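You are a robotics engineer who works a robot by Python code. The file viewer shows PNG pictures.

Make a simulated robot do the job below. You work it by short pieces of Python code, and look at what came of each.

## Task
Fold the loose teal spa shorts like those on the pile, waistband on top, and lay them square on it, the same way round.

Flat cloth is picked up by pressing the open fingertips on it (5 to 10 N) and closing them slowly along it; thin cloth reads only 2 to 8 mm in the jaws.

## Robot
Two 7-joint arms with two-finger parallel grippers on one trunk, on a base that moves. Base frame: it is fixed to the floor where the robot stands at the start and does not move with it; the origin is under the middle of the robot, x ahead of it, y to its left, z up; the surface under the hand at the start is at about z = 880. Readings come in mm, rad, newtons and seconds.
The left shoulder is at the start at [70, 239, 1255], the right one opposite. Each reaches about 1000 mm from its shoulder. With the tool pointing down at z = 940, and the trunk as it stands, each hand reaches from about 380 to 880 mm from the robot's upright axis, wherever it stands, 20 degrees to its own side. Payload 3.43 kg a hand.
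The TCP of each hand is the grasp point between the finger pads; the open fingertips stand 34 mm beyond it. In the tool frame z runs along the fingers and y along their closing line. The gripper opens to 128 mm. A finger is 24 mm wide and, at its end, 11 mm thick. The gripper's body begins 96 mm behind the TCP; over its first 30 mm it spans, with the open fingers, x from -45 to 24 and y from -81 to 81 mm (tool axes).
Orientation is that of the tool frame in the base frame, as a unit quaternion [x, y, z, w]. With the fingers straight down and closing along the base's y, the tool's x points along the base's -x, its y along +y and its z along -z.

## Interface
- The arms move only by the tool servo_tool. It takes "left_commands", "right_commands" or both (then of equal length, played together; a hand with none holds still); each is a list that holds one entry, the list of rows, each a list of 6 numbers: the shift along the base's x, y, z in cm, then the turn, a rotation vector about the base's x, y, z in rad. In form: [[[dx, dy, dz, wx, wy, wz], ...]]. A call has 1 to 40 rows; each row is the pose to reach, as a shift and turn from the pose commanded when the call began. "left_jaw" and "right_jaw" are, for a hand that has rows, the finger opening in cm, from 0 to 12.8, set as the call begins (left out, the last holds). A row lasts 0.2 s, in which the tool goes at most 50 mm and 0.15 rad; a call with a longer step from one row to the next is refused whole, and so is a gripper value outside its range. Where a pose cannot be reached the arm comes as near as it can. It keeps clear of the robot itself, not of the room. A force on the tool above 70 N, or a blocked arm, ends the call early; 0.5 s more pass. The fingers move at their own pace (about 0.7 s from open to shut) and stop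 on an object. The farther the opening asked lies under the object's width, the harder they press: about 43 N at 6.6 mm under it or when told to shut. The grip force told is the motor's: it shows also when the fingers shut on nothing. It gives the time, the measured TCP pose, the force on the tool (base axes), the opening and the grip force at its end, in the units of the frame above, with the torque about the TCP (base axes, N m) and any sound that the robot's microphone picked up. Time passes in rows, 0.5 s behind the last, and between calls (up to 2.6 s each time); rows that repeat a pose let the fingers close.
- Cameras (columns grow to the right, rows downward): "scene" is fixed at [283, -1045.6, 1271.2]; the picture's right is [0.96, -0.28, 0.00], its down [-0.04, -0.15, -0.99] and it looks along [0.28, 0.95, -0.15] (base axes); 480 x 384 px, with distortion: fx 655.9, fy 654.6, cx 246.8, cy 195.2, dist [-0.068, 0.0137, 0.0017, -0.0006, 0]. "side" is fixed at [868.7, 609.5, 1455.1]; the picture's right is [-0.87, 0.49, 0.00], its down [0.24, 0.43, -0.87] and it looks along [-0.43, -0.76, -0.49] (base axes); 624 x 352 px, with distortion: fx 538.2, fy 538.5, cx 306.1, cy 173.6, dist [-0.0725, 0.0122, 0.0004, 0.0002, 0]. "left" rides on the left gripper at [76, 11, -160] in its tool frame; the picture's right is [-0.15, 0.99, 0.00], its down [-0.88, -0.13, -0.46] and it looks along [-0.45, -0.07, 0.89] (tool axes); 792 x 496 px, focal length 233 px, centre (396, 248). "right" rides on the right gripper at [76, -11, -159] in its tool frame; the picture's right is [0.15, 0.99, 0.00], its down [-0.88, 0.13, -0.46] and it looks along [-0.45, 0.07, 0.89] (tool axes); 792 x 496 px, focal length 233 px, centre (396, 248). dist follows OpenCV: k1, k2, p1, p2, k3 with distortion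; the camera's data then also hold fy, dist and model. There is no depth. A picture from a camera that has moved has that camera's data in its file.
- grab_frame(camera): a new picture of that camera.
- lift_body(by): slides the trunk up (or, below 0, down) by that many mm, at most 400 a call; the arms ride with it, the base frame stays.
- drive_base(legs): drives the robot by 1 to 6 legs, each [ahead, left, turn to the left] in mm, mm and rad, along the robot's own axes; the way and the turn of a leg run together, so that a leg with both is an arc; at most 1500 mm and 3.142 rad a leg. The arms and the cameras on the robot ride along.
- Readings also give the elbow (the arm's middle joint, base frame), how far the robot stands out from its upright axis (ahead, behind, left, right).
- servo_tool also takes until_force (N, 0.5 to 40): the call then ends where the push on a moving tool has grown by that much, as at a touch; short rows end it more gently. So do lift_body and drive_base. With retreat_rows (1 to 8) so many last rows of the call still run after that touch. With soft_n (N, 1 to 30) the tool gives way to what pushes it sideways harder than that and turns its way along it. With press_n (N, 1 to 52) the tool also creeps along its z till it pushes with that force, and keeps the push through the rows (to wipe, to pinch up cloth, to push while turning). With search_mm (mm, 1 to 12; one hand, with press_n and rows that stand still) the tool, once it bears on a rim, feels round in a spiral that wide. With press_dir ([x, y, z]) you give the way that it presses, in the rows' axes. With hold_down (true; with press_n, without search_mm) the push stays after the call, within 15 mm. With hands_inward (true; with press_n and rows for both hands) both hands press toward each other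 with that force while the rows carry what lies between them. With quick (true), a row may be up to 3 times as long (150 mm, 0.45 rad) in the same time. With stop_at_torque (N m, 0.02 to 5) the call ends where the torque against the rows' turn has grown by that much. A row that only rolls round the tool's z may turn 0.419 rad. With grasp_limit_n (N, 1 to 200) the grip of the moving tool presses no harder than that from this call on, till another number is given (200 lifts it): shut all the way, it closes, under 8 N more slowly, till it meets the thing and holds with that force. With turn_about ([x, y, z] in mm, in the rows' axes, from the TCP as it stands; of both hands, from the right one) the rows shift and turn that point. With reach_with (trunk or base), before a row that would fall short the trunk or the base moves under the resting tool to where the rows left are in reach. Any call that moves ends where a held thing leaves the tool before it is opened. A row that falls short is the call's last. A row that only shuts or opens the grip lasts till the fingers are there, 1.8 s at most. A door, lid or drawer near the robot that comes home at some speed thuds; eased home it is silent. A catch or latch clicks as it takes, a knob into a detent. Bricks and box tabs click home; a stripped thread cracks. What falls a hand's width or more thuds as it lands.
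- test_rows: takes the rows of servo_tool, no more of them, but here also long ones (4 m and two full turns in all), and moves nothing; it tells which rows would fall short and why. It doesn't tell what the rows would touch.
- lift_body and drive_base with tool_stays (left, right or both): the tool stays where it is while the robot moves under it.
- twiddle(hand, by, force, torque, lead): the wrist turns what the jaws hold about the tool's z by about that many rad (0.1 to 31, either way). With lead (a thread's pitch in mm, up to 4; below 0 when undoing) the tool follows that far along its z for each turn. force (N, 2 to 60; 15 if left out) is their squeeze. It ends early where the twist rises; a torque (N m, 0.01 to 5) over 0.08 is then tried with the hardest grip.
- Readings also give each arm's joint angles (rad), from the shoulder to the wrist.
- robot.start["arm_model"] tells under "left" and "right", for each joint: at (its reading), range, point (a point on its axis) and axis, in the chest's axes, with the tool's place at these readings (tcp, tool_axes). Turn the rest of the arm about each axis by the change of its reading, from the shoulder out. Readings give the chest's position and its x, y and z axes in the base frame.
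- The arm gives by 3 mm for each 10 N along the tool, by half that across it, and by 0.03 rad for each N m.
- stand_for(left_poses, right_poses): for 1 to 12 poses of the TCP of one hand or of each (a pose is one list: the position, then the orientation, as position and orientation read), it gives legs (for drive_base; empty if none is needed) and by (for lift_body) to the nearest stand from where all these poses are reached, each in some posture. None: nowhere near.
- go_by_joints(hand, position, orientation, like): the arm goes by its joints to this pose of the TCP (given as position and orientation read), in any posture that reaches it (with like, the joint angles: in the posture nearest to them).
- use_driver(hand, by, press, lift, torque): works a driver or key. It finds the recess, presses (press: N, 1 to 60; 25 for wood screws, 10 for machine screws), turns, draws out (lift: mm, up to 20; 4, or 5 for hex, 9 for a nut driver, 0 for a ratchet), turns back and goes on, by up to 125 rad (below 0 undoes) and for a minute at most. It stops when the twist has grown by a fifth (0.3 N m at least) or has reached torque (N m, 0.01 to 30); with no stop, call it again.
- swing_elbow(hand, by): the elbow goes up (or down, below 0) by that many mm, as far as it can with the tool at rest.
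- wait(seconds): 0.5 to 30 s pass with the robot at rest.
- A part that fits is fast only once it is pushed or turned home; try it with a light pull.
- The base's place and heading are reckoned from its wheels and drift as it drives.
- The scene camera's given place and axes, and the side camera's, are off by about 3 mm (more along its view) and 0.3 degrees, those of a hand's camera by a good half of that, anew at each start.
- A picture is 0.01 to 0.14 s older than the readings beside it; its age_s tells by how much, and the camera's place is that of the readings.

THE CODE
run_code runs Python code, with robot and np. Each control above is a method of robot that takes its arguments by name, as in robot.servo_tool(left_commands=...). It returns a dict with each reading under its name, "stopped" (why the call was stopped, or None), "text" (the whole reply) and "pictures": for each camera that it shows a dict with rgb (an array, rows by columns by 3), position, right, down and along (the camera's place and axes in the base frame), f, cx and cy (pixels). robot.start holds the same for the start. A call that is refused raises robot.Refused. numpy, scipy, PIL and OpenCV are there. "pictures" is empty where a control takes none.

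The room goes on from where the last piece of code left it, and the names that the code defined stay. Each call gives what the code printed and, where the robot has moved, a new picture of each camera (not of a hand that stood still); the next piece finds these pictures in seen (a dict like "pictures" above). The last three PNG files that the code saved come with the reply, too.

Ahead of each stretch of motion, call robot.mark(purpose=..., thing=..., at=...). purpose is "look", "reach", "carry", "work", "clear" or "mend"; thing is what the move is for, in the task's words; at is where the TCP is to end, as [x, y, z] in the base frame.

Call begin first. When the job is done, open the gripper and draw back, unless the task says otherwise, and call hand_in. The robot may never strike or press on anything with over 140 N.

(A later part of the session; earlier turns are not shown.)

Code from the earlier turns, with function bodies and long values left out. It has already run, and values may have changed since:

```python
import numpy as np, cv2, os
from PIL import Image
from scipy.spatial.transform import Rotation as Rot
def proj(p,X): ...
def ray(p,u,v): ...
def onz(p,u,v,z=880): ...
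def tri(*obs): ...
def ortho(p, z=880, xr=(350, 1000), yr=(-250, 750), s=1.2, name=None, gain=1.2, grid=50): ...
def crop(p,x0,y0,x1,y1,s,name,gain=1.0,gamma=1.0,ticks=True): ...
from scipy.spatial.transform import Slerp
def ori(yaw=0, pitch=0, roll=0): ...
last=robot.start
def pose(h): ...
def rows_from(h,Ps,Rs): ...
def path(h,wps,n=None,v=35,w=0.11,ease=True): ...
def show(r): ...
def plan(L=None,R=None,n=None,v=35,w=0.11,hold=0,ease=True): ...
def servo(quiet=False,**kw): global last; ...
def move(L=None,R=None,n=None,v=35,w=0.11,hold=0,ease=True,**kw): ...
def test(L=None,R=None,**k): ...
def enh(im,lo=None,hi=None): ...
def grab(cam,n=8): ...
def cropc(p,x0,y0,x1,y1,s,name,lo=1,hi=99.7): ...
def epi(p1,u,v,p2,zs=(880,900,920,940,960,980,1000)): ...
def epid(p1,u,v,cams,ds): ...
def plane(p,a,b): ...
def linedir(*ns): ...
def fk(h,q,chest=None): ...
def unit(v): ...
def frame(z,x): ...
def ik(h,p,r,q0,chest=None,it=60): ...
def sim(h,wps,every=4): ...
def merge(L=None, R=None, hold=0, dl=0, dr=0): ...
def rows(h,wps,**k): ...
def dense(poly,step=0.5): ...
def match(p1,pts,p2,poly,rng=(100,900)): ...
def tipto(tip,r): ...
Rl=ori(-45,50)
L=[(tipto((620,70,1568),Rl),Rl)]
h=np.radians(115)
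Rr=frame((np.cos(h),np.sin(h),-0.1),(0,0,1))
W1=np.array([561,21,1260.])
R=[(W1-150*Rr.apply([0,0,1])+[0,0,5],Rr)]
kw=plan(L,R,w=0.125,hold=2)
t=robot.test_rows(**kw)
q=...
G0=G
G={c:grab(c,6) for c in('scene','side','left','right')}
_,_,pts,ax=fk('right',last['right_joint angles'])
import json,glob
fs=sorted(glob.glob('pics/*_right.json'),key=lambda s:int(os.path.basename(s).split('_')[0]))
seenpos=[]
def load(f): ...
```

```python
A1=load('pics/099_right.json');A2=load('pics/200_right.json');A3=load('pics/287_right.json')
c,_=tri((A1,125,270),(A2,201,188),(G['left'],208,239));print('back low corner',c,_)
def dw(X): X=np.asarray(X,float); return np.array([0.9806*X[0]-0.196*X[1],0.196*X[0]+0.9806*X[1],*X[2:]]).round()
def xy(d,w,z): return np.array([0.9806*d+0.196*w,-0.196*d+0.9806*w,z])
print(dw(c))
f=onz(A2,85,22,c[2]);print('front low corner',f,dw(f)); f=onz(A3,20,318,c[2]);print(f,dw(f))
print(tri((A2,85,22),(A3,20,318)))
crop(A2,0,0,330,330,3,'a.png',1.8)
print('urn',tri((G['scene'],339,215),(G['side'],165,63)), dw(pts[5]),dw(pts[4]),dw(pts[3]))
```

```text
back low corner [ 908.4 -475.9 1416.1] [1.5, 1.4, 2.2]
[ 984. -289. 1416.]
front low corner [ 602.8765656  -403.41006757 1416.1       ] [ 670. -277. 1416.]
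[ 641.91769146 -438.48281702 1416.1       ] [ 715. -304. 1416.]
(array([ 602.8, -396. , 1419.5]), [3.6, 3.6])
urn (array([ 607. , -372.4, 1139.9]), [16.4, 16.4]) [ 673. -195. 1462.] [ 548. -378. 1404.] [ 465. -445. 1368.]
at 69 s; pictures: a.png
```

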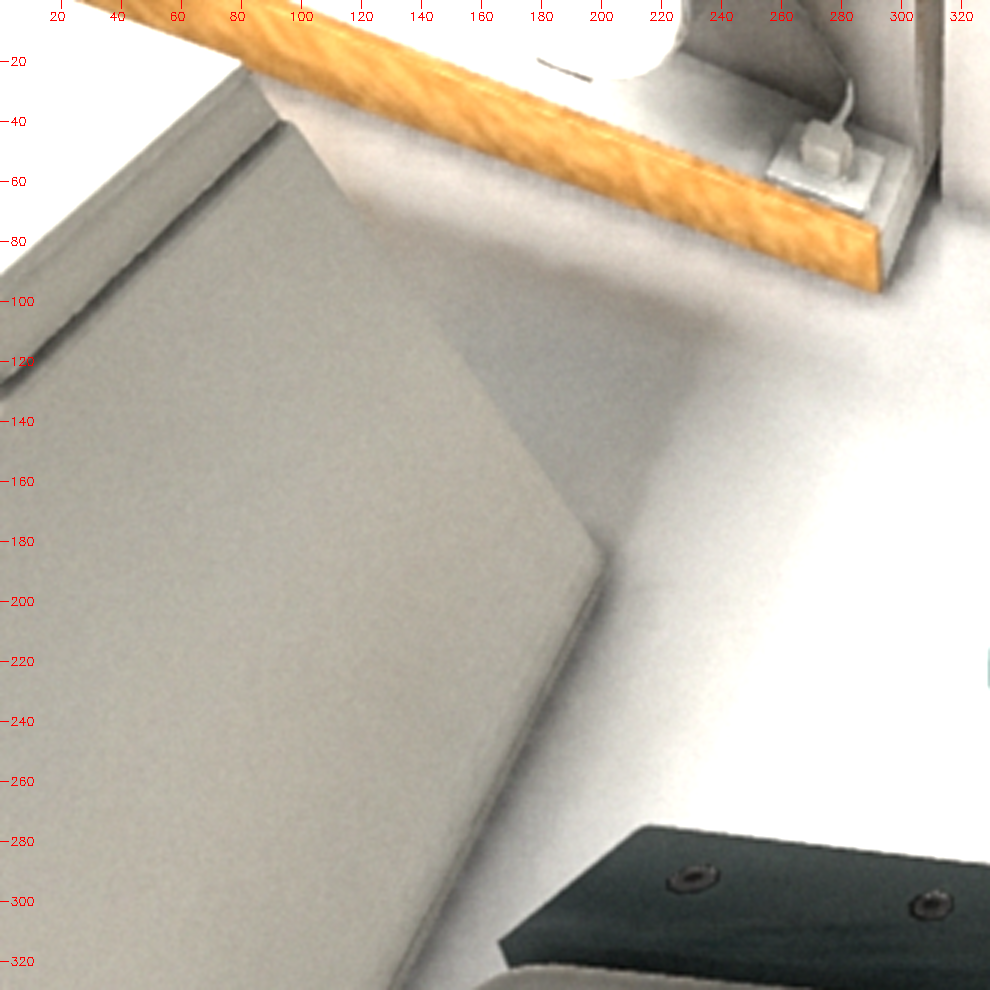

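```python
def DW(X): X=np.atleast_2d(X); return np.c_[0.9806*X[:,0]-0.196*X[:,1],0.196*X[:,0]+0.9806*X[:,1],X[:,2]]
BOX={'cupboard':((660,-1500,1410),(1000,-270,2300)),'wall':((985,-1500,0),(1200,1500,2600)),'board':((965,-170,1230),(1000,800,2000)),
     'urn':((510,-560,880),(830,-235,1165)),'counter':((390,-1500,0),(1000,-175,910)),'ledge':((925,-1500,880),(1000,-170,1080)),
     'lwall':((-1000,875,0),(1000,1200,2600)),'washer':((-300,440,0),(380,900,900)),'table':((392,-150,850),(990,870,880)),'pile':((572,375,880),(880,640,927))}
def spheres(h,q,chest=None):
    p,Rm,pts,ax=fk(h,q,chest); S=[]
    for a,b,rad in((pts[1],pts[3],65),(pts[3],pts[4],62),(pts[4],pts[5],55)):
        for s in np.linspace(0,1,6): S.append((a+(b-a)*s,rad,'arm'))
    S.append((pts[5],68,'wrist'))
    for loc,rad in(((0,0,-165),50),((-10,50,-115),38),((-10,-50,-115),38),((-10,0,-115),38),((82,0,-162),28)):
        S.append((p+Rm@np.array(loc,float),rad,'hand'))
    return S
def clear(S):
    C=DW(np.array([s[0] for s in S])); rad=np.array([s[1] for s in S]); out={}
    for k,(lo,hi) in BOX.items():
        d=np.linalg.norm(np.maximum(np.maximum(np.array(lo)-C,C-np.array(hi)),0),axis=1)-rad; out[k]=d.min()
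    return out
def check(kw,verbose=True):
    n=len(next(iter(kw.values()))[0]); Q={h:np.array(last[h+'_joint angles']) for h in('left','right')}; res={}; mm=[]; worst={'left':0,'right':0}
    for i in range(n):
        SS={}
        for h in Q:
            if h+'_commands' in kw:
                row=np.array(kw[h+'_commands'][0][i]); p0,r0=pose(h)
                Q[h],ep,er,_=ik(h,p0+row[:3]*10,Rot.from_rotvec(row[3:])*r0,Q[h]); worst[h]=max(worst[h],ep)
            SS[h]=spheres(h,Q[h])
            for k,v in clear(SS[h]).items(): res.setdefault((h,k),[]).append(v)
        a=np.array([s[0] for s in SS['left']]);b=np.array([s[0] for s in SS['right']])
        mm.append((np.linalg.norm(a[:,None]-b[None],axis=2)-np.array([s[1] for s in SS['left']])[:,None]-np.array([s[1] for s in SS['right']])[None]).min())
    for k,v in res.items():
        if min(v)<70: print(k,'min',round(min(v)),'at row',int(np.argmin(v)),'end',round(v[-1]))
    print('rows',n,'arm-arm',round(min(mm)),'at',int(np.argmin(mm)),'ik err',{h:round(x,1) for h,x in worst.items()},{h:Q[h].round(2).tolist() for h in Q})
    return res
def ok(kw):
    check(kw); t=robot.test_rows(**kw); print(t['text']); return 'every row is in reach' in t['text']
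p,rr=pose('right')
L=[(tipto((600,130,1570),Rl),Rl)]
W1=np.array([541,81,1262.])
R=[(p+[-25,40,-35],rr),(W1-150*Rr.apply([0,0,1])+[0,0,0],Rr)]
kw=plan(L,R,w=0.11,hold=2); res=check(kw); print(np.round(res[('right','cupboard')])); print(robot.test_rows(**kw)['text'])
```

```text
('right', 'cupboard') min -11 at row 0 end 60
('right', 'urn') min 63 at row 15 end 63
rows 18 arm-arm 294 at 0 ik err {'left': np.float64(0.0), 'right': np.float64(0.0)} {'left': [2.5, 0.68, -1.61, 1.43, -0.99, 1.3, -2.98], 'right': [1.68, 0.64, -1.64, 1.37, -0.02, 1.28, -1.53]}
[-11.   2.   6.   6.   7.   8.  10.  15.  21.  29.  36.  43.  49.  54.
  58.  60.  60.  60.]
every row is in reach
at 69 s; pictures: scene, side
```

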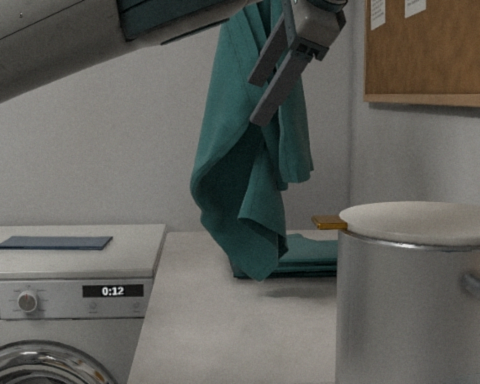

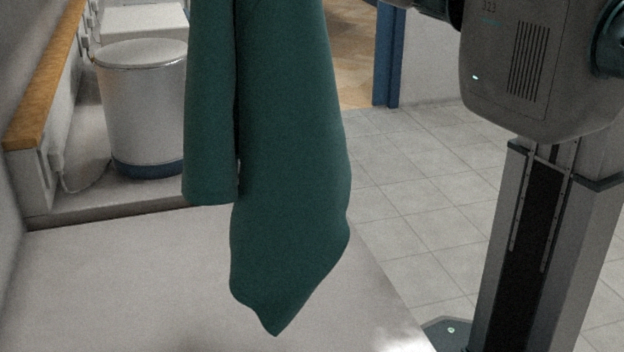

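```python
mid=Slerp([0,1],Rot.concatenate([rr,Rr]))
R=[(p+[-35,55,-55],mid(0.08)),((560,-85,1235),mid(0.5)),(W1-150*Rr.apply([0,0,1]),Rr)]
kw=plan(L,R,w=0.11,hold=2); res=check(kw); print(np.round(res[('right','cupboard')]))
if 'every row' in robot.test_rows(**kw)['text'] and min(res[('right','cupboard')][3:])>25:
    robot.mark(purpose="mend",thing="other waistband corner of the shorts",at=[float(x) for x in R[-1][0]])
    r=servo(**kw); print([l for l in r['text'].split('\n') if 'leant' in l])
```

```text
('right', 'cupboard') min -13 at row 0 end 60
('right', 'urn') min 63 at row 15 end 63
rows 18 arm-arm 297 at 0 ik err {'left': np.float64(0.0), 'right': np.float64(0.0)} {'left': [2.5, 0.68, -1.61, 1.43, -0.99, 1.3, -2.98], 'right': [1.68, 0.64, -1.64, 1.37, -0.02, 1.28, -1.53]}
[-13.  -1.  11.  16.  18.  19.  20.  24.  31.  39.  45.  51.  55.  57.
  59.  60.  60.  60.]
at 69 s; pictures: scene, side
```

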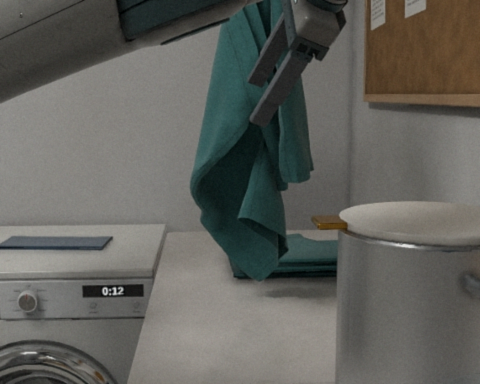

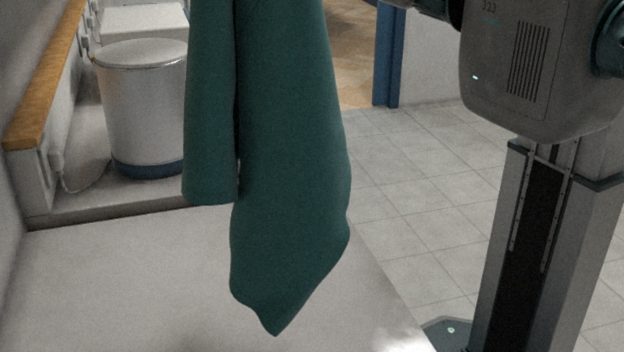

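```python
def show(r):
    print('t',r['time_s'],'stopped',r['stopped'])
    for h in('left','right'):
        print(h,r[h+'_position'],r[h+'_orientation'],'F',r[h+'_force'],'w',r[h+'_gripper_width'],r[h+'_gripper_force'],'elbow',r[h+'_elbow'],'q',r[h+'_joint angles'])
    for l in r['text'].split('\n'):
        if not l.startswith(('left_','right_','time_s','trunk travel','stands out','chest','left joints','right joints','stops so','robot x')): print('  !',l)
robot.mark(purpose="mend",thing="other waistband corner of the shorts",at=[float(x) for x in R[-1][0]])
r=servo(**kw)
```

```text
t 74.1 stopped None
left [582.2, 146.4, 1591.8] [0.345, 0.838, -0.161, 0.392] F [0.5, 0.9, -4.8] w 3.1 42.5 elbow [281.0, 484.0, 1538.0] q [2.505, 0.681, -1.6, 1.449, -0.998, 1.306, -2.962]
right [604.4, -55.6, 1276.6] [0.397, 0.627, 0.359, -0.566] F [1.3, 2.0, 1.2] w 80.2 0.0 elbow [430.0, -472.0, 1291.0] q [1.676, 0.648, -1.618, 1.393, -0.038, 1.272, -1.511]
at 74 s; pictures: scene, right, left, side
```

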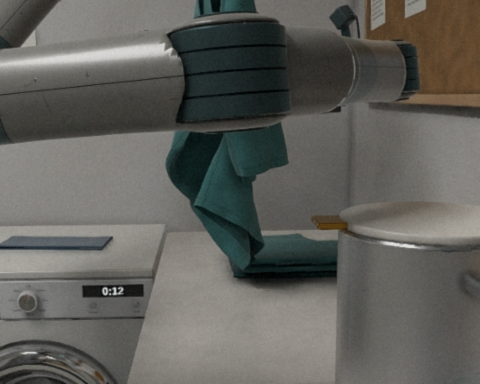

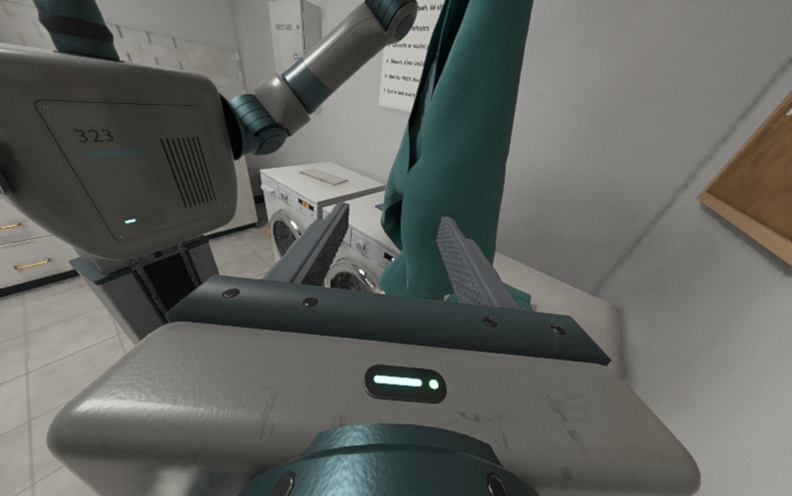

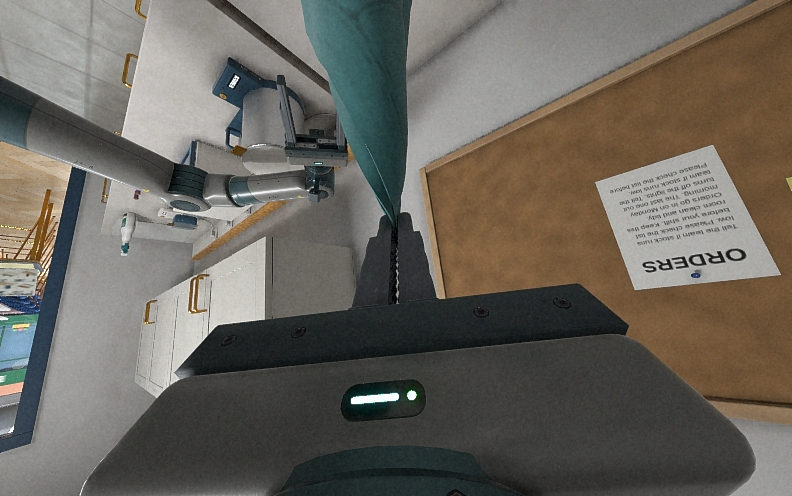

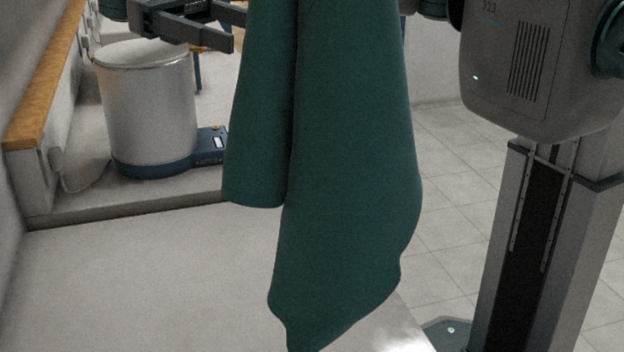

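```python
G={c:grab(c,10) for c in('scene','side','left','right')}
G={c:grab(c,10) for c in('scene','side','left','right')}
crop(G['right'],360,0,540,260,5,'a.png',2.4,0.85)
cropc(G['right'],375,80,465,230,8,'b.png',1)
crop(G['scene'],150,0,300,290,3.5,'c.png',2.4,0.9)
print(proj(G['right'],[541,81,1262]),proj(G['scene'],[541,81,1262]))
```

```text
[396.84495072 192.45611396] [206.55496907  99.62653308]
at 78 s; pictures: a.png, b.png, c.png
```

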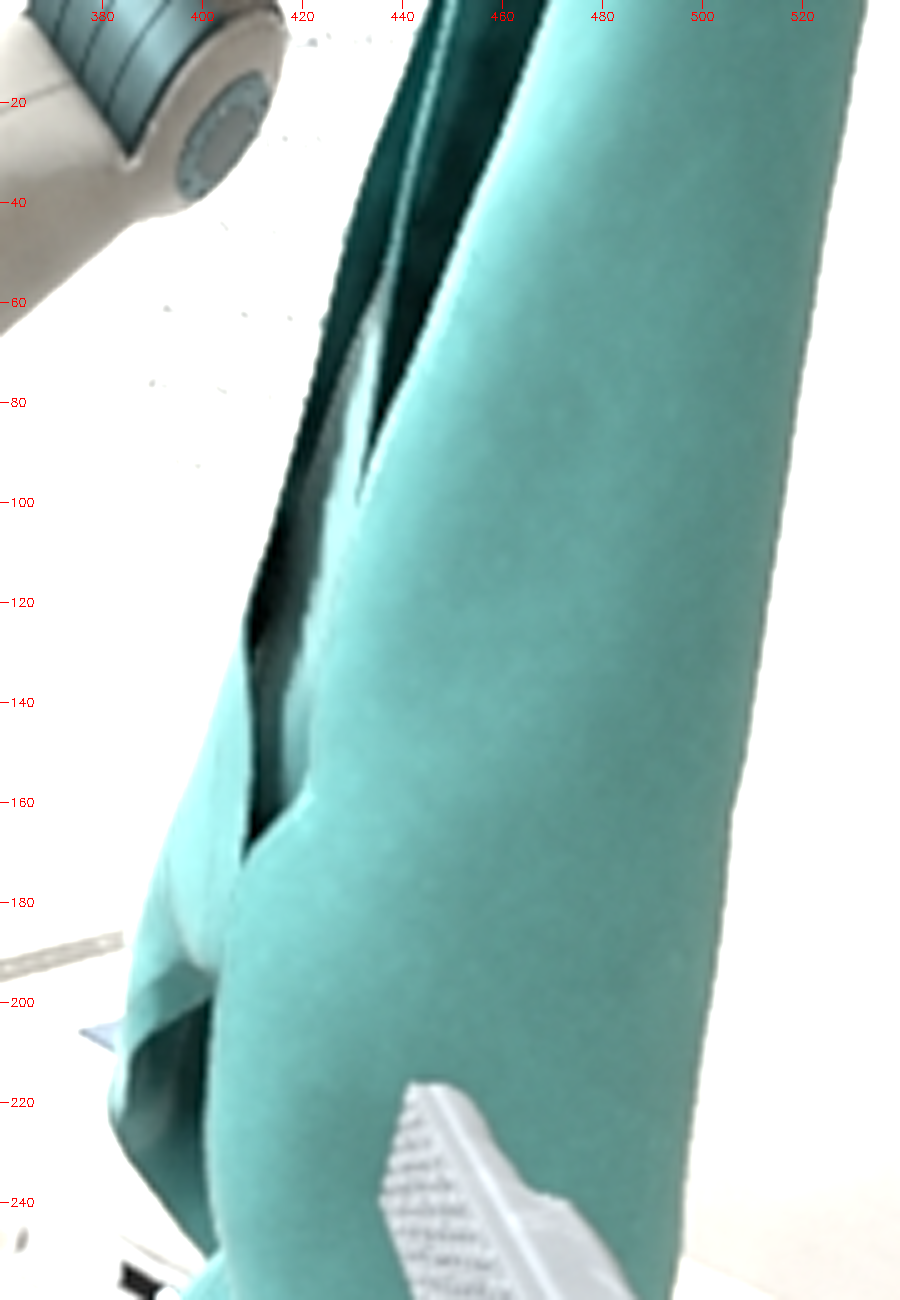

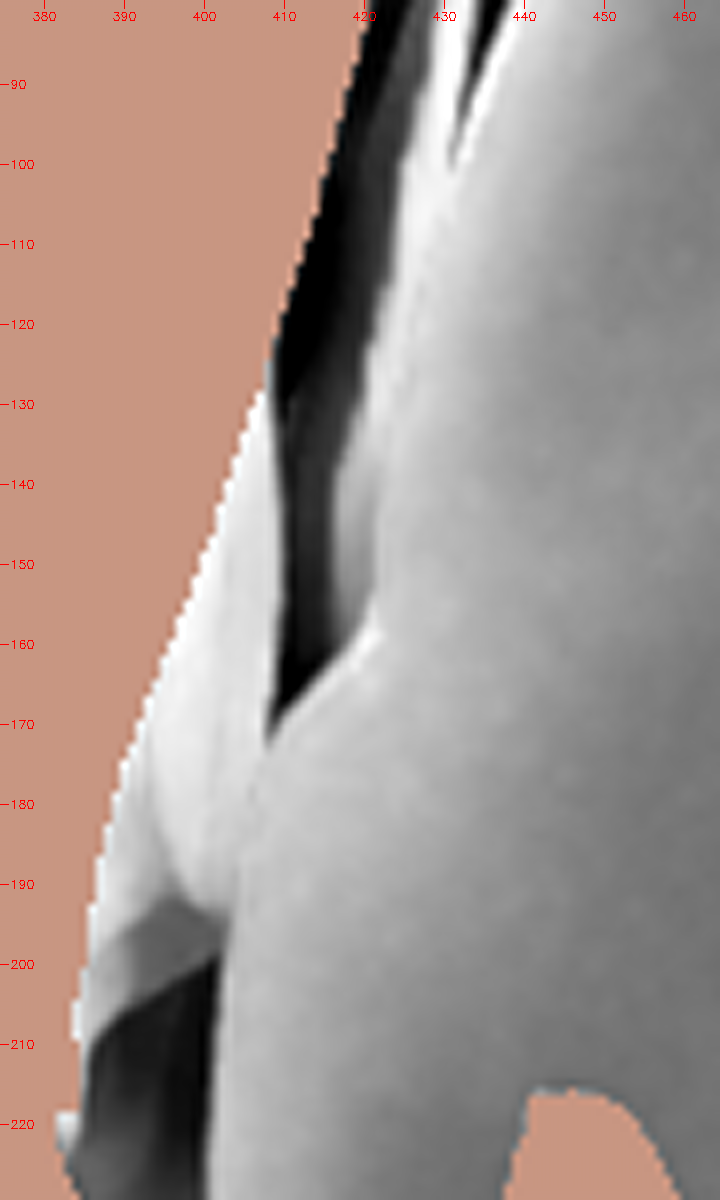

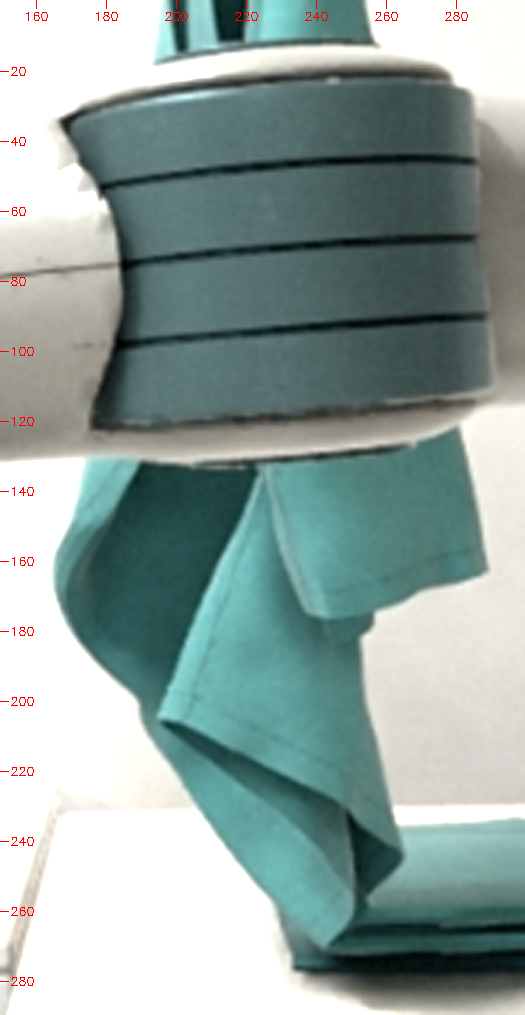

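```python
def virt(p,pos,quat):
    p1,r1=pose('left'); r0=Rot.from_quat(quat); dR=r1*r0.inv()
    yaw=Rot.from_euler('z',dR.as_rotvec()[2])
    t0=np.array(pos)+34*r0.apply([0,0,1]); t1=p1+34*r1.apply([0,0,1])
    q=dict(p); q['position']=t1+yaw.apply(np.array(p['position'])-t0)
    for k in('right','down','along'): q[k]=yaw.apply(np.array(p[k]))
    return q
V61={c:virt(G0[c],[629.5,33.4,1580.3],[-0.271,0.865,0.125,0.404]) for c in G0}
V69={c:virt(load('pics/375_%s.json'%c),[614.4,62.8,1584.4],[0.055,0.905,-0.025,0.421]) for c in G0}
def rep(n,X):
    p,rr=pose('right'); print(n,np.round(X),'now',proj(G['right'],X).round(),'tool',rr.inv().apply(X-p).round(),'r69',proj(V69['right'],X).round(),'s69',proj(V69['scene'],X).round())
rep('W1',tri((V61['scene'],307.5,106),(V61['right'],397.5,271))[0])
rep('foot',tri((V61['scene'],296,112),(V61['right'],404,265))[0])
rep('edge60',tri((V61['scene'],302,62),(V61['right'],398,293))[0])
x=tri((V61['scene'],315,181),(V61['right'],402.5,222));print(x);rep('legcorner',x[0])
for uv in[(422,158),(408,172),(402,215),(431,100),(403,193),(409,127)]:
    print(uv); o,d=ray(G['right'],*uv)
    for s in range(220,380,25):
        X=o+s*d; print('   ',pose('right')[1].inv().apply(X-pose('right')[0]).round(),'s61',proj(V61['scene'],X).round(),'r61',proj(V61['right'],X).round(),'r69',proj(V69['right'],X).round(),'side61',proj(V61['side'],X).round())
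crop(V69['right'],385,170,792,360,3.5,'a.png',2.4,0.85)
```

```text
W1 [ 542.   79. 1261.] now [397. 194.] tool [ -0.   1. 149.] r69 [477. 265.] s69 [269. 105.]
foot [ 527.  100. 1252.] now [393. 193.] tool [ -7.  -3. 176.] r69 [475. 245.] s69 [253. 111.]
edge60 [ 500.  102. 1321.] now [383. 137.] tool [ 63. -27. 182.] r69 [524. 234.] s69 [242.  68.]
(array([ 582.8,   55.7, 1130.1]), [2.1, 2.1])
legcorner [ 583.   56. 1130.] now [401. 288.] tool [-135.   28.  124.] r69 [414. 276.] s69 [293. 182.]
(422, 158)
    [56. 15. 58.] s61 [342.  69.] r61 [377. 306.] r69 [515. 351.] side61 [117.  28.]
    [54. 18. 83.] s61 [329.  72.] r61 [384. 304.] r69 [517. 328.] side61 [140.  29.]
    [ 52.  21. 108.] s61 [317.  74.] r61 [391. 302.] r69 [519. 307.] side61 [161.  29.]
    [ 50.  24. 132.] s61 [304.  77.] r61 [400. 300.] r69 [521. 286.] side61 [182.  30.]
    [ 47.  27. 157.] s61 [292.  79.] r61 [409. 297.] r69 [523. 267.] side61 [201.  31.]
    [ 45.  29. 182.] s61 [279.  82.] r61 [418. 295.] r69 [525. 249.] side61 [220.  31.]
    [ 43.  32. 207.] s61 [265.  85.] r61 [428. 292.] r69 [527. 232.] side61 [238.  32.]
(408, 172)
    [43.  5. 58.] s61 [346.  77.] r61 [373. 300.] r69 [499. 347.] side61 [113.  39.]
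    [39.  6. 82.] s61 [334.  80.] r61 [380. 297.] r69 [500. 324.] side61 [135.  40.]
    [ 36.   8. 107.] s61 [322.  84.] r61 [387. 293.] r69 [501. 303.] side61 [155.  42.]
    [ 32.  10. 132.] s61 [310.  87.] r61 [394. 290.] r69 [502. 283.] side61 [175.  43.]
    [ 28.  12. 156.] s61 [298.  91.] r61 [403. 286.] r69 [503. 264.] side61 [194.  45.]
    [ 24.  13. 181.] s61 [285.  94.] r61 [411. 283.] r69 [503. 246.] side61 [212.  46.]
    [ 21.  15. 206.] s61 [273.  98.] r61 [421. 278.] r69 [504. 229.] side61 [229.  48.]
(402, 215)
    [ 5.  5. 48.] s61 [351.  98.] r61 [372. 284.] r69 [469. 344.] side61 [108.  74.]
    [-3.  7. 72.] s61 [340. 104.] r61 [379. 279.] r69 [467. 323.] side61 [129.  78.]
    [-11.   8.  96.] s61 [329. 110.] r61 [385. 273.] r69 [466. 304.] side61 [148.  83.]
    [-19.  10. 119.] s61 [318. 116.] r61 [392. 268.] r69 [465. 286.] side61 [167.  87.]
    [-27.  12. 143.] s61 [307. 122.] r61 [400. 262.] r69 [463. 270.] side61 [185.  91.]
    [-35.  14. 167.] s61 [295. 129.] r61 [408. 256.] r69 [462. 254.] side61 [202.  94.]
    [-43.  16. 190.] s61 [283. 135.] r61 [416. 249.] r69 [461. 239.] side61 [218.  98.]
(431, 100)
    [100.  13.  58.] s61 [341.  44.] r61 [374. 326.] r69 [561. 367.] side61 [114. -14.]
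    [102.  16.  83.] s61 [328.  43.] r61 [382. 327.] r69 [568. 342.] side61 [137. -17.]
    [105.  19. 107.] s61 [316.  42.] r61 [389. 328.] r69 [574. 318.] side61 [159. -20.]
    [108.  22. 132.] s61 [303.  42.] r61 [398. 330.] r69 [580. 295.] side61 [180. -23.]
    [110.  25. 157.] s61 [290.  41.] r61 [407. 331.] r69 [587. 272.] side61 [200. -26.]
    [113.  27. 181.] s61 [276.  41.] r61 [417. 332.] r69 [593. 251.] side61 [219. -28.]
    [116.  30. 206.] s61 [263.  40.] r61 [427. 334.] r69 [598. 230.] side61 [238. -30.]
(403, 193)
    [25.  3. 54.] s61 [349.  87.] r61 [372. 291.] r69 [483. 344.] side61 [110.  56.]
    [19.  4. 78.] s61 [338.  92.] r61 [379. 287.] r69 [483. 323.] side61 [132.  59.]
    [ 13.   6. 103.] s61 [326.  97.] r61 [386. 283.] r69 [482. 302.] side61 [152.  62.]
    [  7.   8. 127.] s61 [314. 102.] r61 [393. 278.] r69 [482. 283.] side61 [171.  64.]
    [  1.   9. 151.] s61 [302. 107.] r61 [401. 274.] r69 [481. 265.] side61 [189.  67.]
    [ -5.  11. 175.] s61 [290. 112.] r61 [409. 268.] r69 [481. 248.] side61 [207.  69.]
    [-10.  12. 200.] s61 [278. 117.] r61 [418. 263.] r69 [481. 232.] side61 [223.  72.]
(409, 127)
    [78. -0. 60.] s61 [345.  56.] r61 [370. 315.] r69 [532. 356.] side61 [111.   5.]
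    [79.  1. 85.] s61 [334.  57.] r61 [377. 315.] r69 [536. 331.] side61 [133.   3.]
    [ 79.   2. 110.] s61 [321.  58.] r61 [384. 314.] r69 [540. 307.] side61 [154.   2.]
    [ 79.   3. 135.] s61 [309.  59.] r61 [392. 313.] r69 [544. 284.] side61 [174.   1.]
    [ 80.   4. 160.] s61 [296.  59.] r61 [400. 313.] r69 [548. 262.] side61 [193.  -0.]
    [ 80.   5. 185.] s61 [283.  60.] r61 [409. 312.] r69 [551. 241.] side61 [211.  -1.]
    [ 80.   7. 210.] s61 [270.  61.] r61 [419. 311.] r69 [554. 220.] side61 [228.  -2.]
at 78 s; pictures: a.png
```

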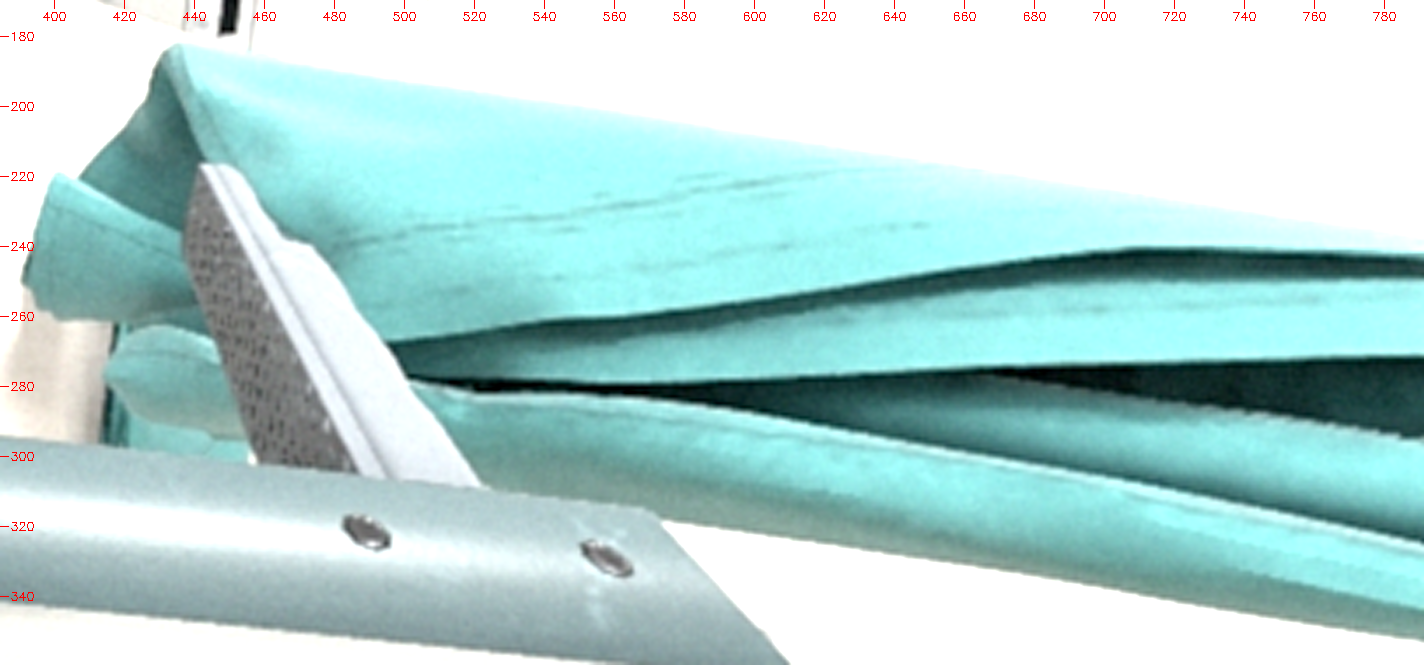

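```python
def match2(p1,pts,p2,poly,rng):
    D=dense(poly); out=[]; p,rr=pose('right')
    for uv in pts:
        o,d=ray(p1,*uv); s=np.arange(*rng,1.0); X=o+s[:,None]*d; U=proj(p2,X)
        dd=np.linalg.norm(U[:,None]-D[None],axis=2).min(1); i=dd.argmin(); out.append(X[i]); print(uv,X[i].round(),'tool',rr.inv().apply(X[i]-p).round(),round(dd[i],1),'scene',proj(G['scene'],X[i]).round())
    return np.array(out)
print('front');F=match2(G['right'],[(407,180),(410,150),(409,127),(420,85),(430,42),(443,2)],V69['right'],[(470,271),(497,268),(540,261),(560,260),(620,252),(710,240),(790,242)],(220,480))
print('back');B=match2(G['right'],[(418,158),(419,140),(428,100),(434,68),(438,50),(443,25),(449,2)],V69['right'],[(490,277),(515,278),(570,279),(660,276),(790,271)],(220,480))
print('flap');E=match2(G['right'],[(408,172),(422,158),(423,135),(431,100),(445,62),(456,32),(467,2)],V69['right'],[(490,277),(500,278),(520,282),(580,284),(660,297),(790,325)],(220,480))
crop(G['scene'],185,0,270,25,12,'a.png',2.4,0.9)
crop(G['right'],410,0,490,110,9,'b.png',4,0.7)
```

```text
front
(407, 180) [ 550.   86. 1280.] tool [ 19.  12. 150.] 0.2 scene [211.  89.]
(410, 150) [ 544.   96. 1315.] tool [ 54.  10. 158.] 0.1 scene [206.  69.]
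(409, 127) [ 536.  100. 1339.] tool [ 80.   4. 162.] 0.2 scene [201.  55.]
(420, 85) [ 535.  116. 1384.] tool [125.  10. 173.] 0.2 scene [198.  31.]
(430, 42) [ 531.  133. 1426.] tool [169.  15. 185.] 0.4 scene [194.   8.]
(443, 2) [ 534.  144. 1462.] tool [205.  22. 191.] 0.2 scene [194. -12.]
back
(418, 158) [ 560.   85. 1310.] tool [ 48.  20. 142.] 0.1 scene [216.  72.]
(419, 140) [ 556.   87. 1330.] tool [ 68.  17. 143.] 0.2 scene [214.  61.]
(428, 100) [ 555.   97. 1370.] tool [109.  20. 149.] 0.2 scene [212.  38.]
(434, 68) [ 552.  105. 1400.] tool [140.  21. 155.] 0.1 scene [209.  21.]
(438, 50) [ 551.  110. 1416.] tool [156.  22. 158.] 0.4 scene [208.  12.]
(443, 25) [ 549.  117. 1437.] tool [178.  23. 162.] 0.5 scene [206.   0.]
(449, 2) [ 549.  123. 1456.] tool [197.  26. 166.] 0.3 scene [205. -10.]
flap
(408, 172) [ 554.   75. 1293.] tool [ 31.  10. 138.] 0.4 scene [214.  81.]
(422, 158) [ 566.   83. 1312.] tool [ 49.  24. 137.] 0.4 scene [220.  71.]
(423, 135) [ 560.   86. 1336.] tool [ 74.  21. 140.] 0.3 scene [216.  57.]
(431, 100) [ 560.   93. 1371.] tool [109.  23. 143.] 0.4 scene [215.  37.]
(445, 62) [ 565.   99. 1405.] tool [144.  30. 142.] 0.0 scene [217.  18.]
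(456, 32) [ 569.  102. 1429.] tool [168.  35. 142.] 0.3 scene [219.   4.]
(467, 2) [ 573.  103. 1451.] tool [189.  39. 139.] 0.2 scene [220.  -8.]
at 78 s; pictures: a.png, b.png
```

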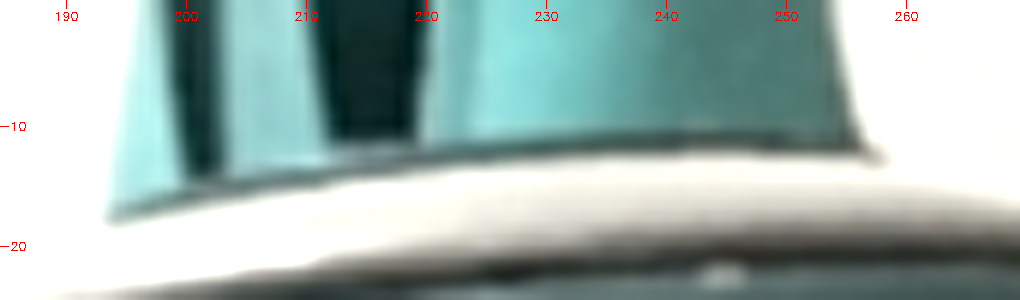

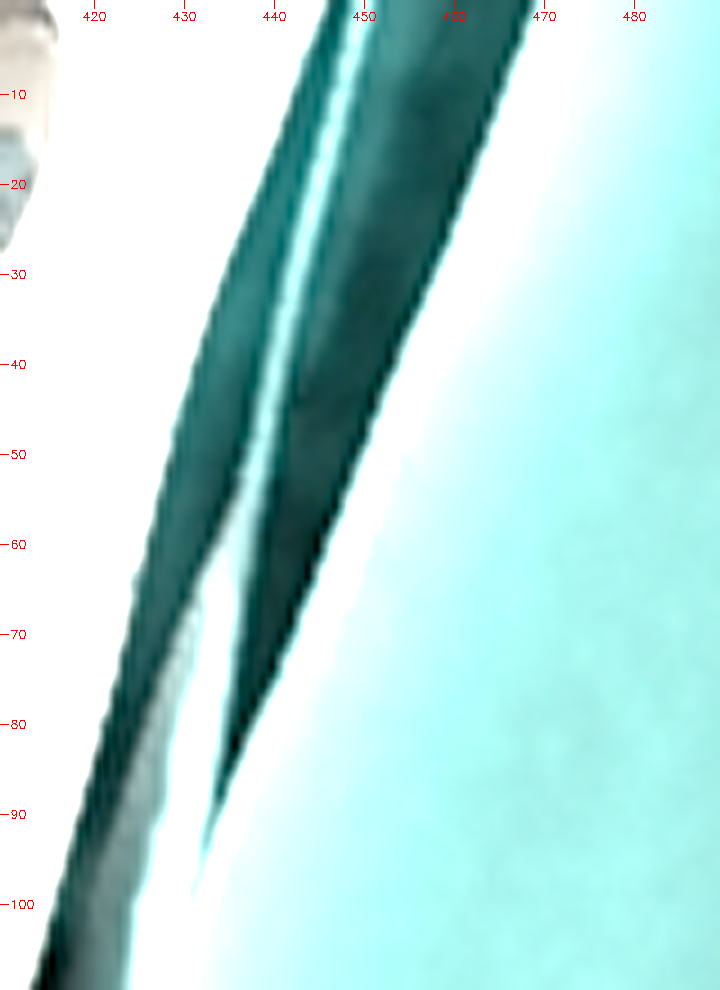

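```python
p,rr=pose('right')
def onu(p1,uv,p2,u2,rng=(220,480)):
    o,d=ray(p1,*uv); s=np.arange(*rng,0.5); X=o+s[:,None]*d; U=proj(p2,X); i=np.abs(U[:,0]-u2).argmin(); return X[i],U[i]
for n,uv,u2 in(('back',(443.5,25),210.5),('flap',(459,22),220),('front',(434,25),197.5),('back',(449,2),209.5),('flap',(467.5,2),220.5)):
    X,U=onu(G['right'],uv,G['scene'],u2); print(n,X.round(),U.round(),rr.inv().apply(X-p).round())
Xb,_=onu(G['right'],(446,14),G['scene'],210);Xf,_=onu(G['right'],(463,12),G['scene'],220.3)
gap=(Xb+Xf)/2; print(gap)
h=np.radians(110); Rr=frame((np.cos(h),np.sin(h),-0.12),(0,0,1))
tg=gap+Rr.apply([0,-30.5,-34-35]); print(tg)
R=[(p+[-8,25,90],Slerp([0,1],Rot.concatenate([rr,Rr]))(0.5)),(tg,Rr)]
kw=plan(None,R,v=30,hold=1); good=ok(kw)
```

```text
back [ 554.  102. 1434.] [211.   1.] [173.  22. 147.]
flap [ 571.   99. 1436.] [220.  -0.] [174.  35. 137.]
front [ 536.  125. 1438.] [198.  -0.] [180.  15. 175.]
back [ 554.  108. 1452.] [209.  -9.] [191.  24. 151.]
flap [ 573.  104. 1451.] [221.  -8.] [190.  40. 139.]
[ 562.82427348  102.70046873 1442.86726932]
[ 557.59493617   27.89192071 1451.08828954]
('right', 'cupboard') min -1 at row 4 end 26
('right', 'urn') min 68 at row 0 end 156
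rows 10 arm-arm 267 at 8 ik err {'left': 0, 'right': np.float64(0.0)} {'left': [2.5, 0.68, -1.6, 1.45, -1.0, 1.31, -2.96], 'right': [1.95, 0.56, -1.58, 1.48, 0.03, 1.02, -1.23]}
every row is in reach
at 78 s; pictures: scene, side
```

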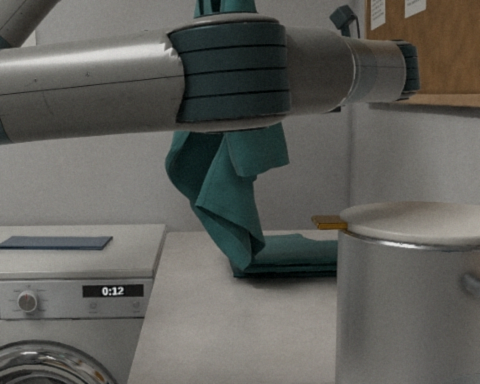

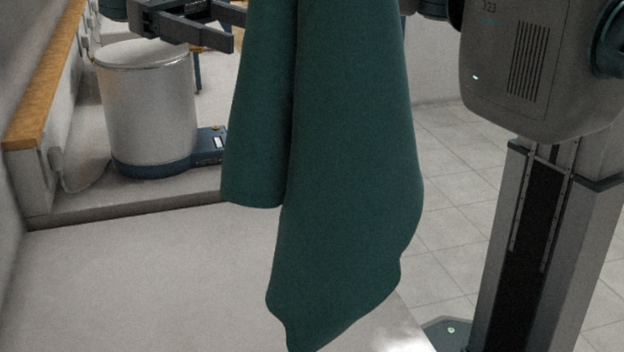

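```python
h=np.radians(106); Rr=frame((np.cos(h),np.sin(h),-0.08),(0,0,1))
tg=gap+Rr.apply([0,-30.5,-34-30]); print(tg)
R=[((560,15,1325),Slerp([0,1],Rot.concatenate([rr,Rr]))(0.85)),(tg,Rr)]
kw=plan(None,R,v=28,hold=1); res=check(kw)
if min(res[('right','cupboard')])>25 and 'every row' in robot.test_rows(**kw)['text']:
    robot.mark(purpose="reach",thing="other waistband corner of the shorts",at=[float(x) for x in tg])
    r=servo(**kw,right_jaw=5.0)
    G={c:grab(c,8) for c in('scene','left','right')}
    crop(G['right'],330,100,500,290,6,'a.png',3,0.8)
```

```text
[ 551.09040152   32.96870729 1447.97096354]
('right', 'cupboard') min 28 at row 7 end 33
('right', 'urn') min 62 at row 0 end 152
rows 11 arm-arm 267 at 9 ik err {'left': 0, 'right': np.float64(0.0)} {'left': [2.5, 0.68, -1.6, 1.45, -1.0, 1.31, -2.96], 'right': [1.95, 0.6, -1.58, 1.59, 0.04, 0.88, -1.24]}
t 80.5 stopped None
left [582.1, 146.7, 1592.0] [0.345, 0.838, -0.161, 0.392] F [0.4, 0.4, -4.5] w 3.1 43.4 elbow [281.0, 484.0, 1538.0] q [2.505, 0.681, -1.6, 1.447, -0.998, 1.306, -2.964]
right [550.8, 33.2, 1449.0] [0.445, 0.587, 0.407, -0.54] F [2.0, 1.3, 2.1] w 50.2 0.0 elbow [411.0, -458.0, 1398.0] q [1.97, 0.609, -1.597, 1.604, 0.054, 0.862, -1.244]
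at 82 s; pictures: scene, right, side, a.png
```

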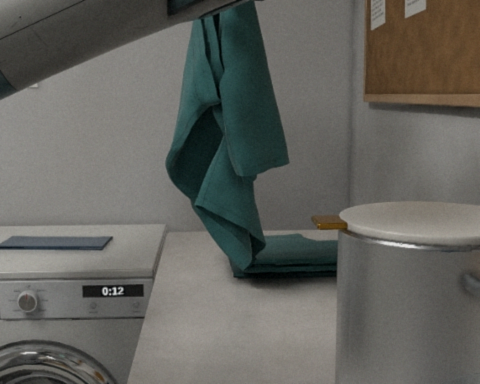

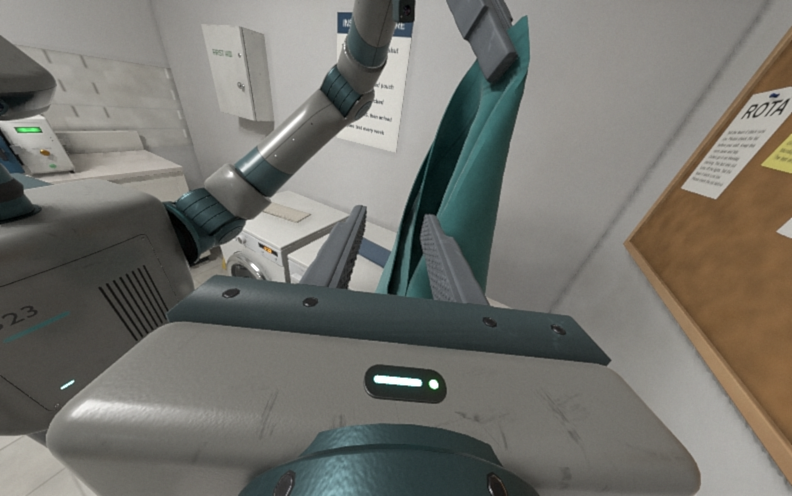

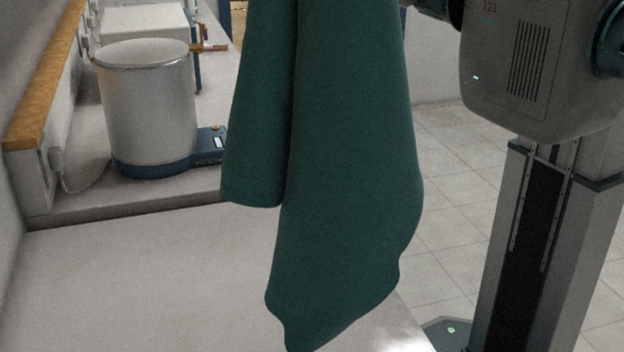

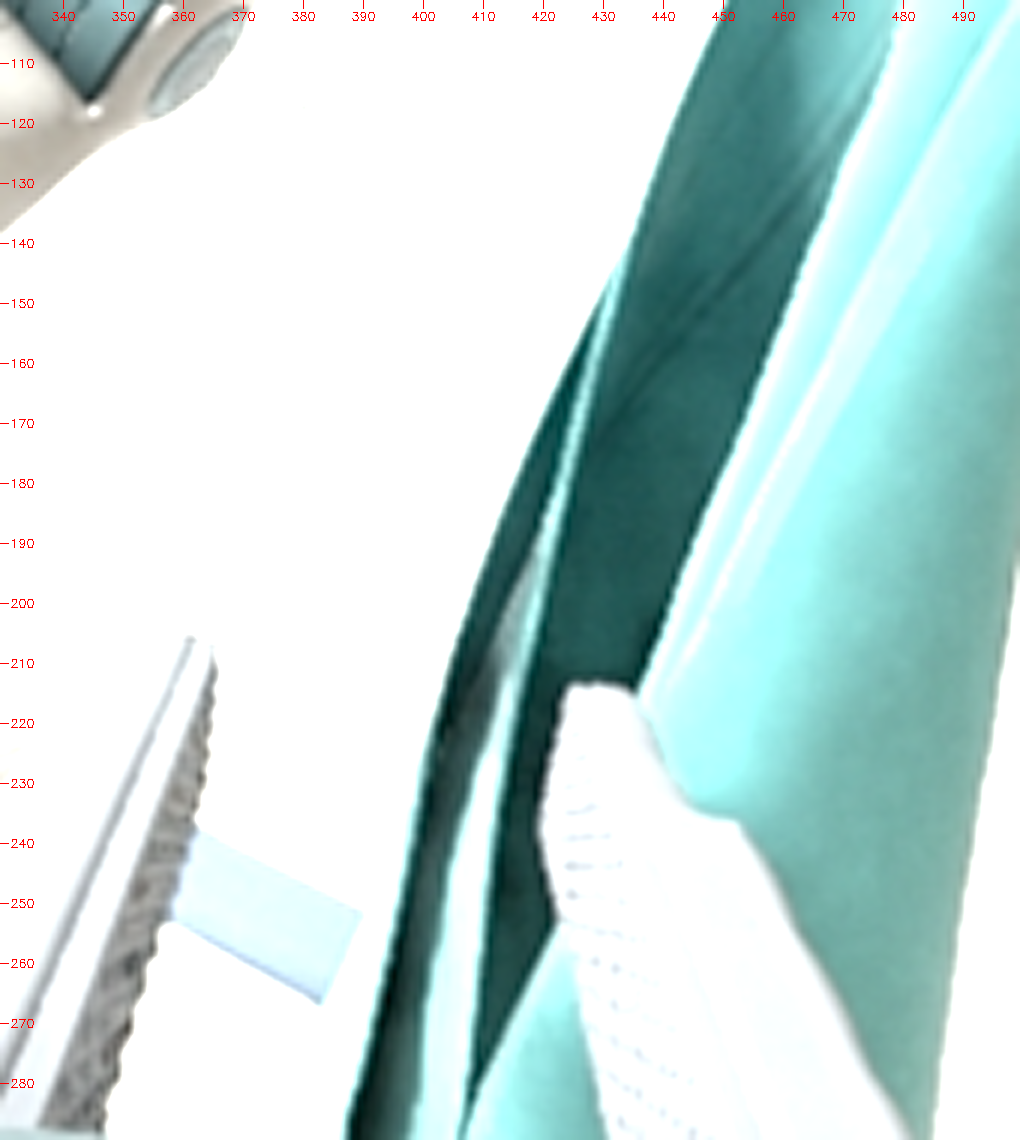

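```python
p,rr=pose('right')
R78=load(sorted([f for f in glob.glob('pics/*_right.json') if abs(json.load(open(f))['position'][2]-1368)<12],key=lambda s:int(os.path.basename(s).split('_')[0]))[-1]); print(R78['position'])
im=crop(G['right'],370,150,480,296,7,None,3,0.8)
for dz,col in((0,(255,0,0)),(30,(255,255,0)),(60,(255,0,255))):
    U=proj(G['right'],p+rr.apply([[12,25,34+dz],[12,36,34+dz],[-12,36,34+dz],[-12,25,34+dz]]))
    cv2.polylines(im,[((U-[370,150]+0.5)*7).astype(np.int32)],True,col,1)
Image.fromarray(im).save('a.png')
crop(G['scene'],180,0,250,135,8,'b.png',3,0.85)
print('back');B=match2(G['right'],[(423,185),(420,200),(416,220),(412,245),(409,270),(407,288)],R78,[(450,0),(444,25),(439,50),(436,70),(432,95),(422,135),(420,158)],(170,480))
print('flap');E=match2(G['right'],[(447,185),(441,200),(436,214),(422,254),(414,270),(408,283)],R78,[(468,0),(456,32),(445,62),(431,100),(423,135),(422,158)],(170,480))
```

```text
[658.8, -196.7, 1368.2]
back
(423, 185) [ 548.  145. 1464.] tool [ 24.  27. 107.] 5.5 scene [201. -13.]
(420, 200) [ 551.  118. 1456.] tool [14. 23. 80.] 0.4 scene [207. -10.]
(416, 220) [ 553.  109. 1436.] tool [-6. 22. 73.] 0.0 scene [209.   0.]
(412, 245) [ 555.  103. 1409.] tool [-34.  23.  70.] 0.1 scene [211.  16.]
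(409, 270) [ 558.   97. 1380.] tool [-64.  24.  65.] 0.1 scene [214.  32.]
(407, 288) [ 561.   85. 1364.] tool [-81.  25.  54.] 0.1 scene [217.  41.]
flap
(447, 185) [ 573.  154. 1467.] tool [ 28.  55. 109.] 13.7 scene [214. -13.]
(441, 200) [ 572.  125. 1458.] tool [17. 45. 81.] 5.1 scene [217. -11.]
(436, 214) [ 571.  106. 1449.] tool [ 6. 40. 65.] 0.1 scene [219.  -7.]
(422, 254) [ 568.   91. 1409.] tool [-35.  33.  54.] 0.1 scene [220.  15.]
(414, 270) [ 564.   90. 1387.] tool [-57.  28.  56.] 0.0 scene [218.  28.]
(408, 283) [ 561.   89. 1368.] tool [-76.  25.  57.] 0.1 scene [216.  39.]
at 82 s; pictures: a.png, b.png
```

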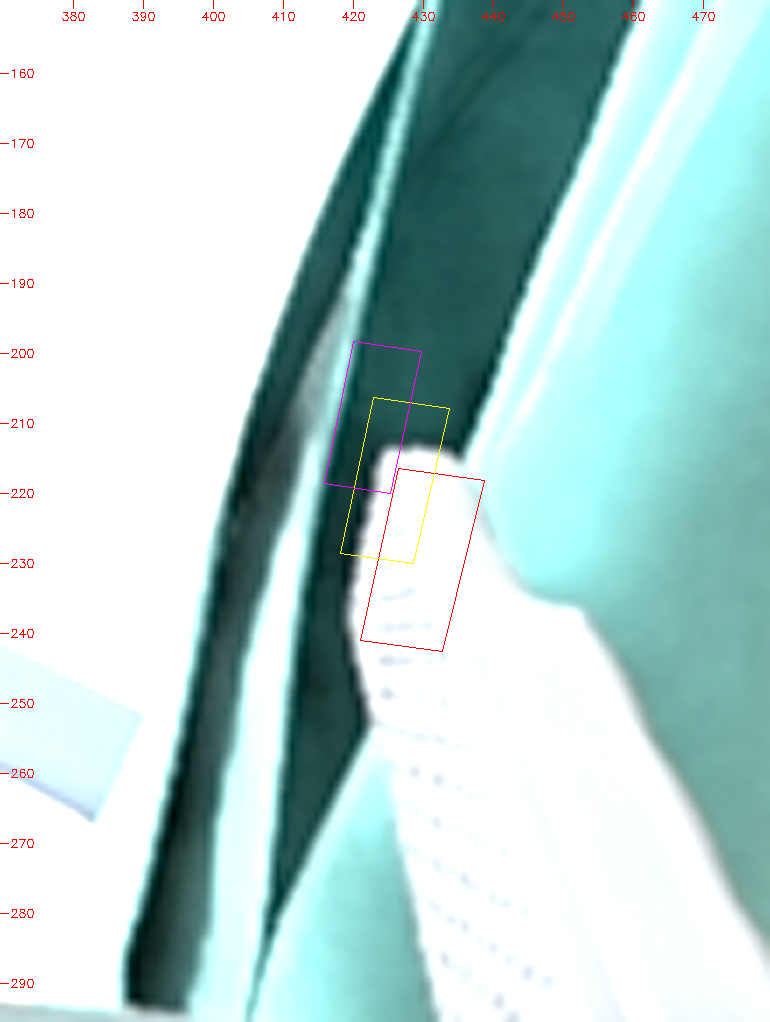

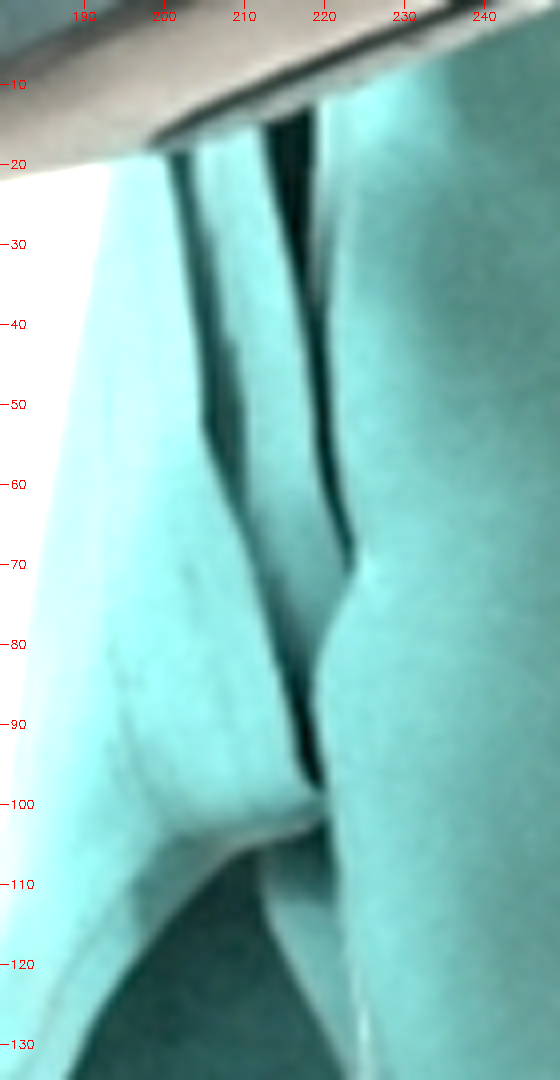

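```python
tg=p+rr.apply([7,2.5,64])
robot.mark(purpose="reach",thing="other waistband corner of the shorts",at=[float(x) for x in tg])
r=move(R=[(p+rr.apply([7,2.5,22]),rr),(tg,rr)],v=16)
G={c:grab(c,6) for c in('scene','right')}
crop(G['right'],330,100,500,296,6,'a.png',3,0.8)
crop(G['scene'],180,0,250,135,8,'b.png',3,0.85)
```

```text
t 83.1 stopped None
left [582.2, 147.1, 1592.0] [0.346, 0.837, -0.162, 0.391] F [0.7, 0.6, -4.7] w 3.1 43.1 elbow [281.0, 484.0, 1538.0] q [2.505, 0.681, -1.599, 1.447, -0.997, 1.306, -2.964]
right [536.0, 95.9, 1449.5] [0.444, 0.587, 0.408, -0.54] F [1.6, 1.5, 2.3] w 50.2 0.0 elbow [429.0, -419.0, 1407.0] q [1.972, 0.508, -1.583, 1.625, 0.054, 0.74, -1.236]
at 84 s; pictures: scene, right, side, a.png, b.png
```

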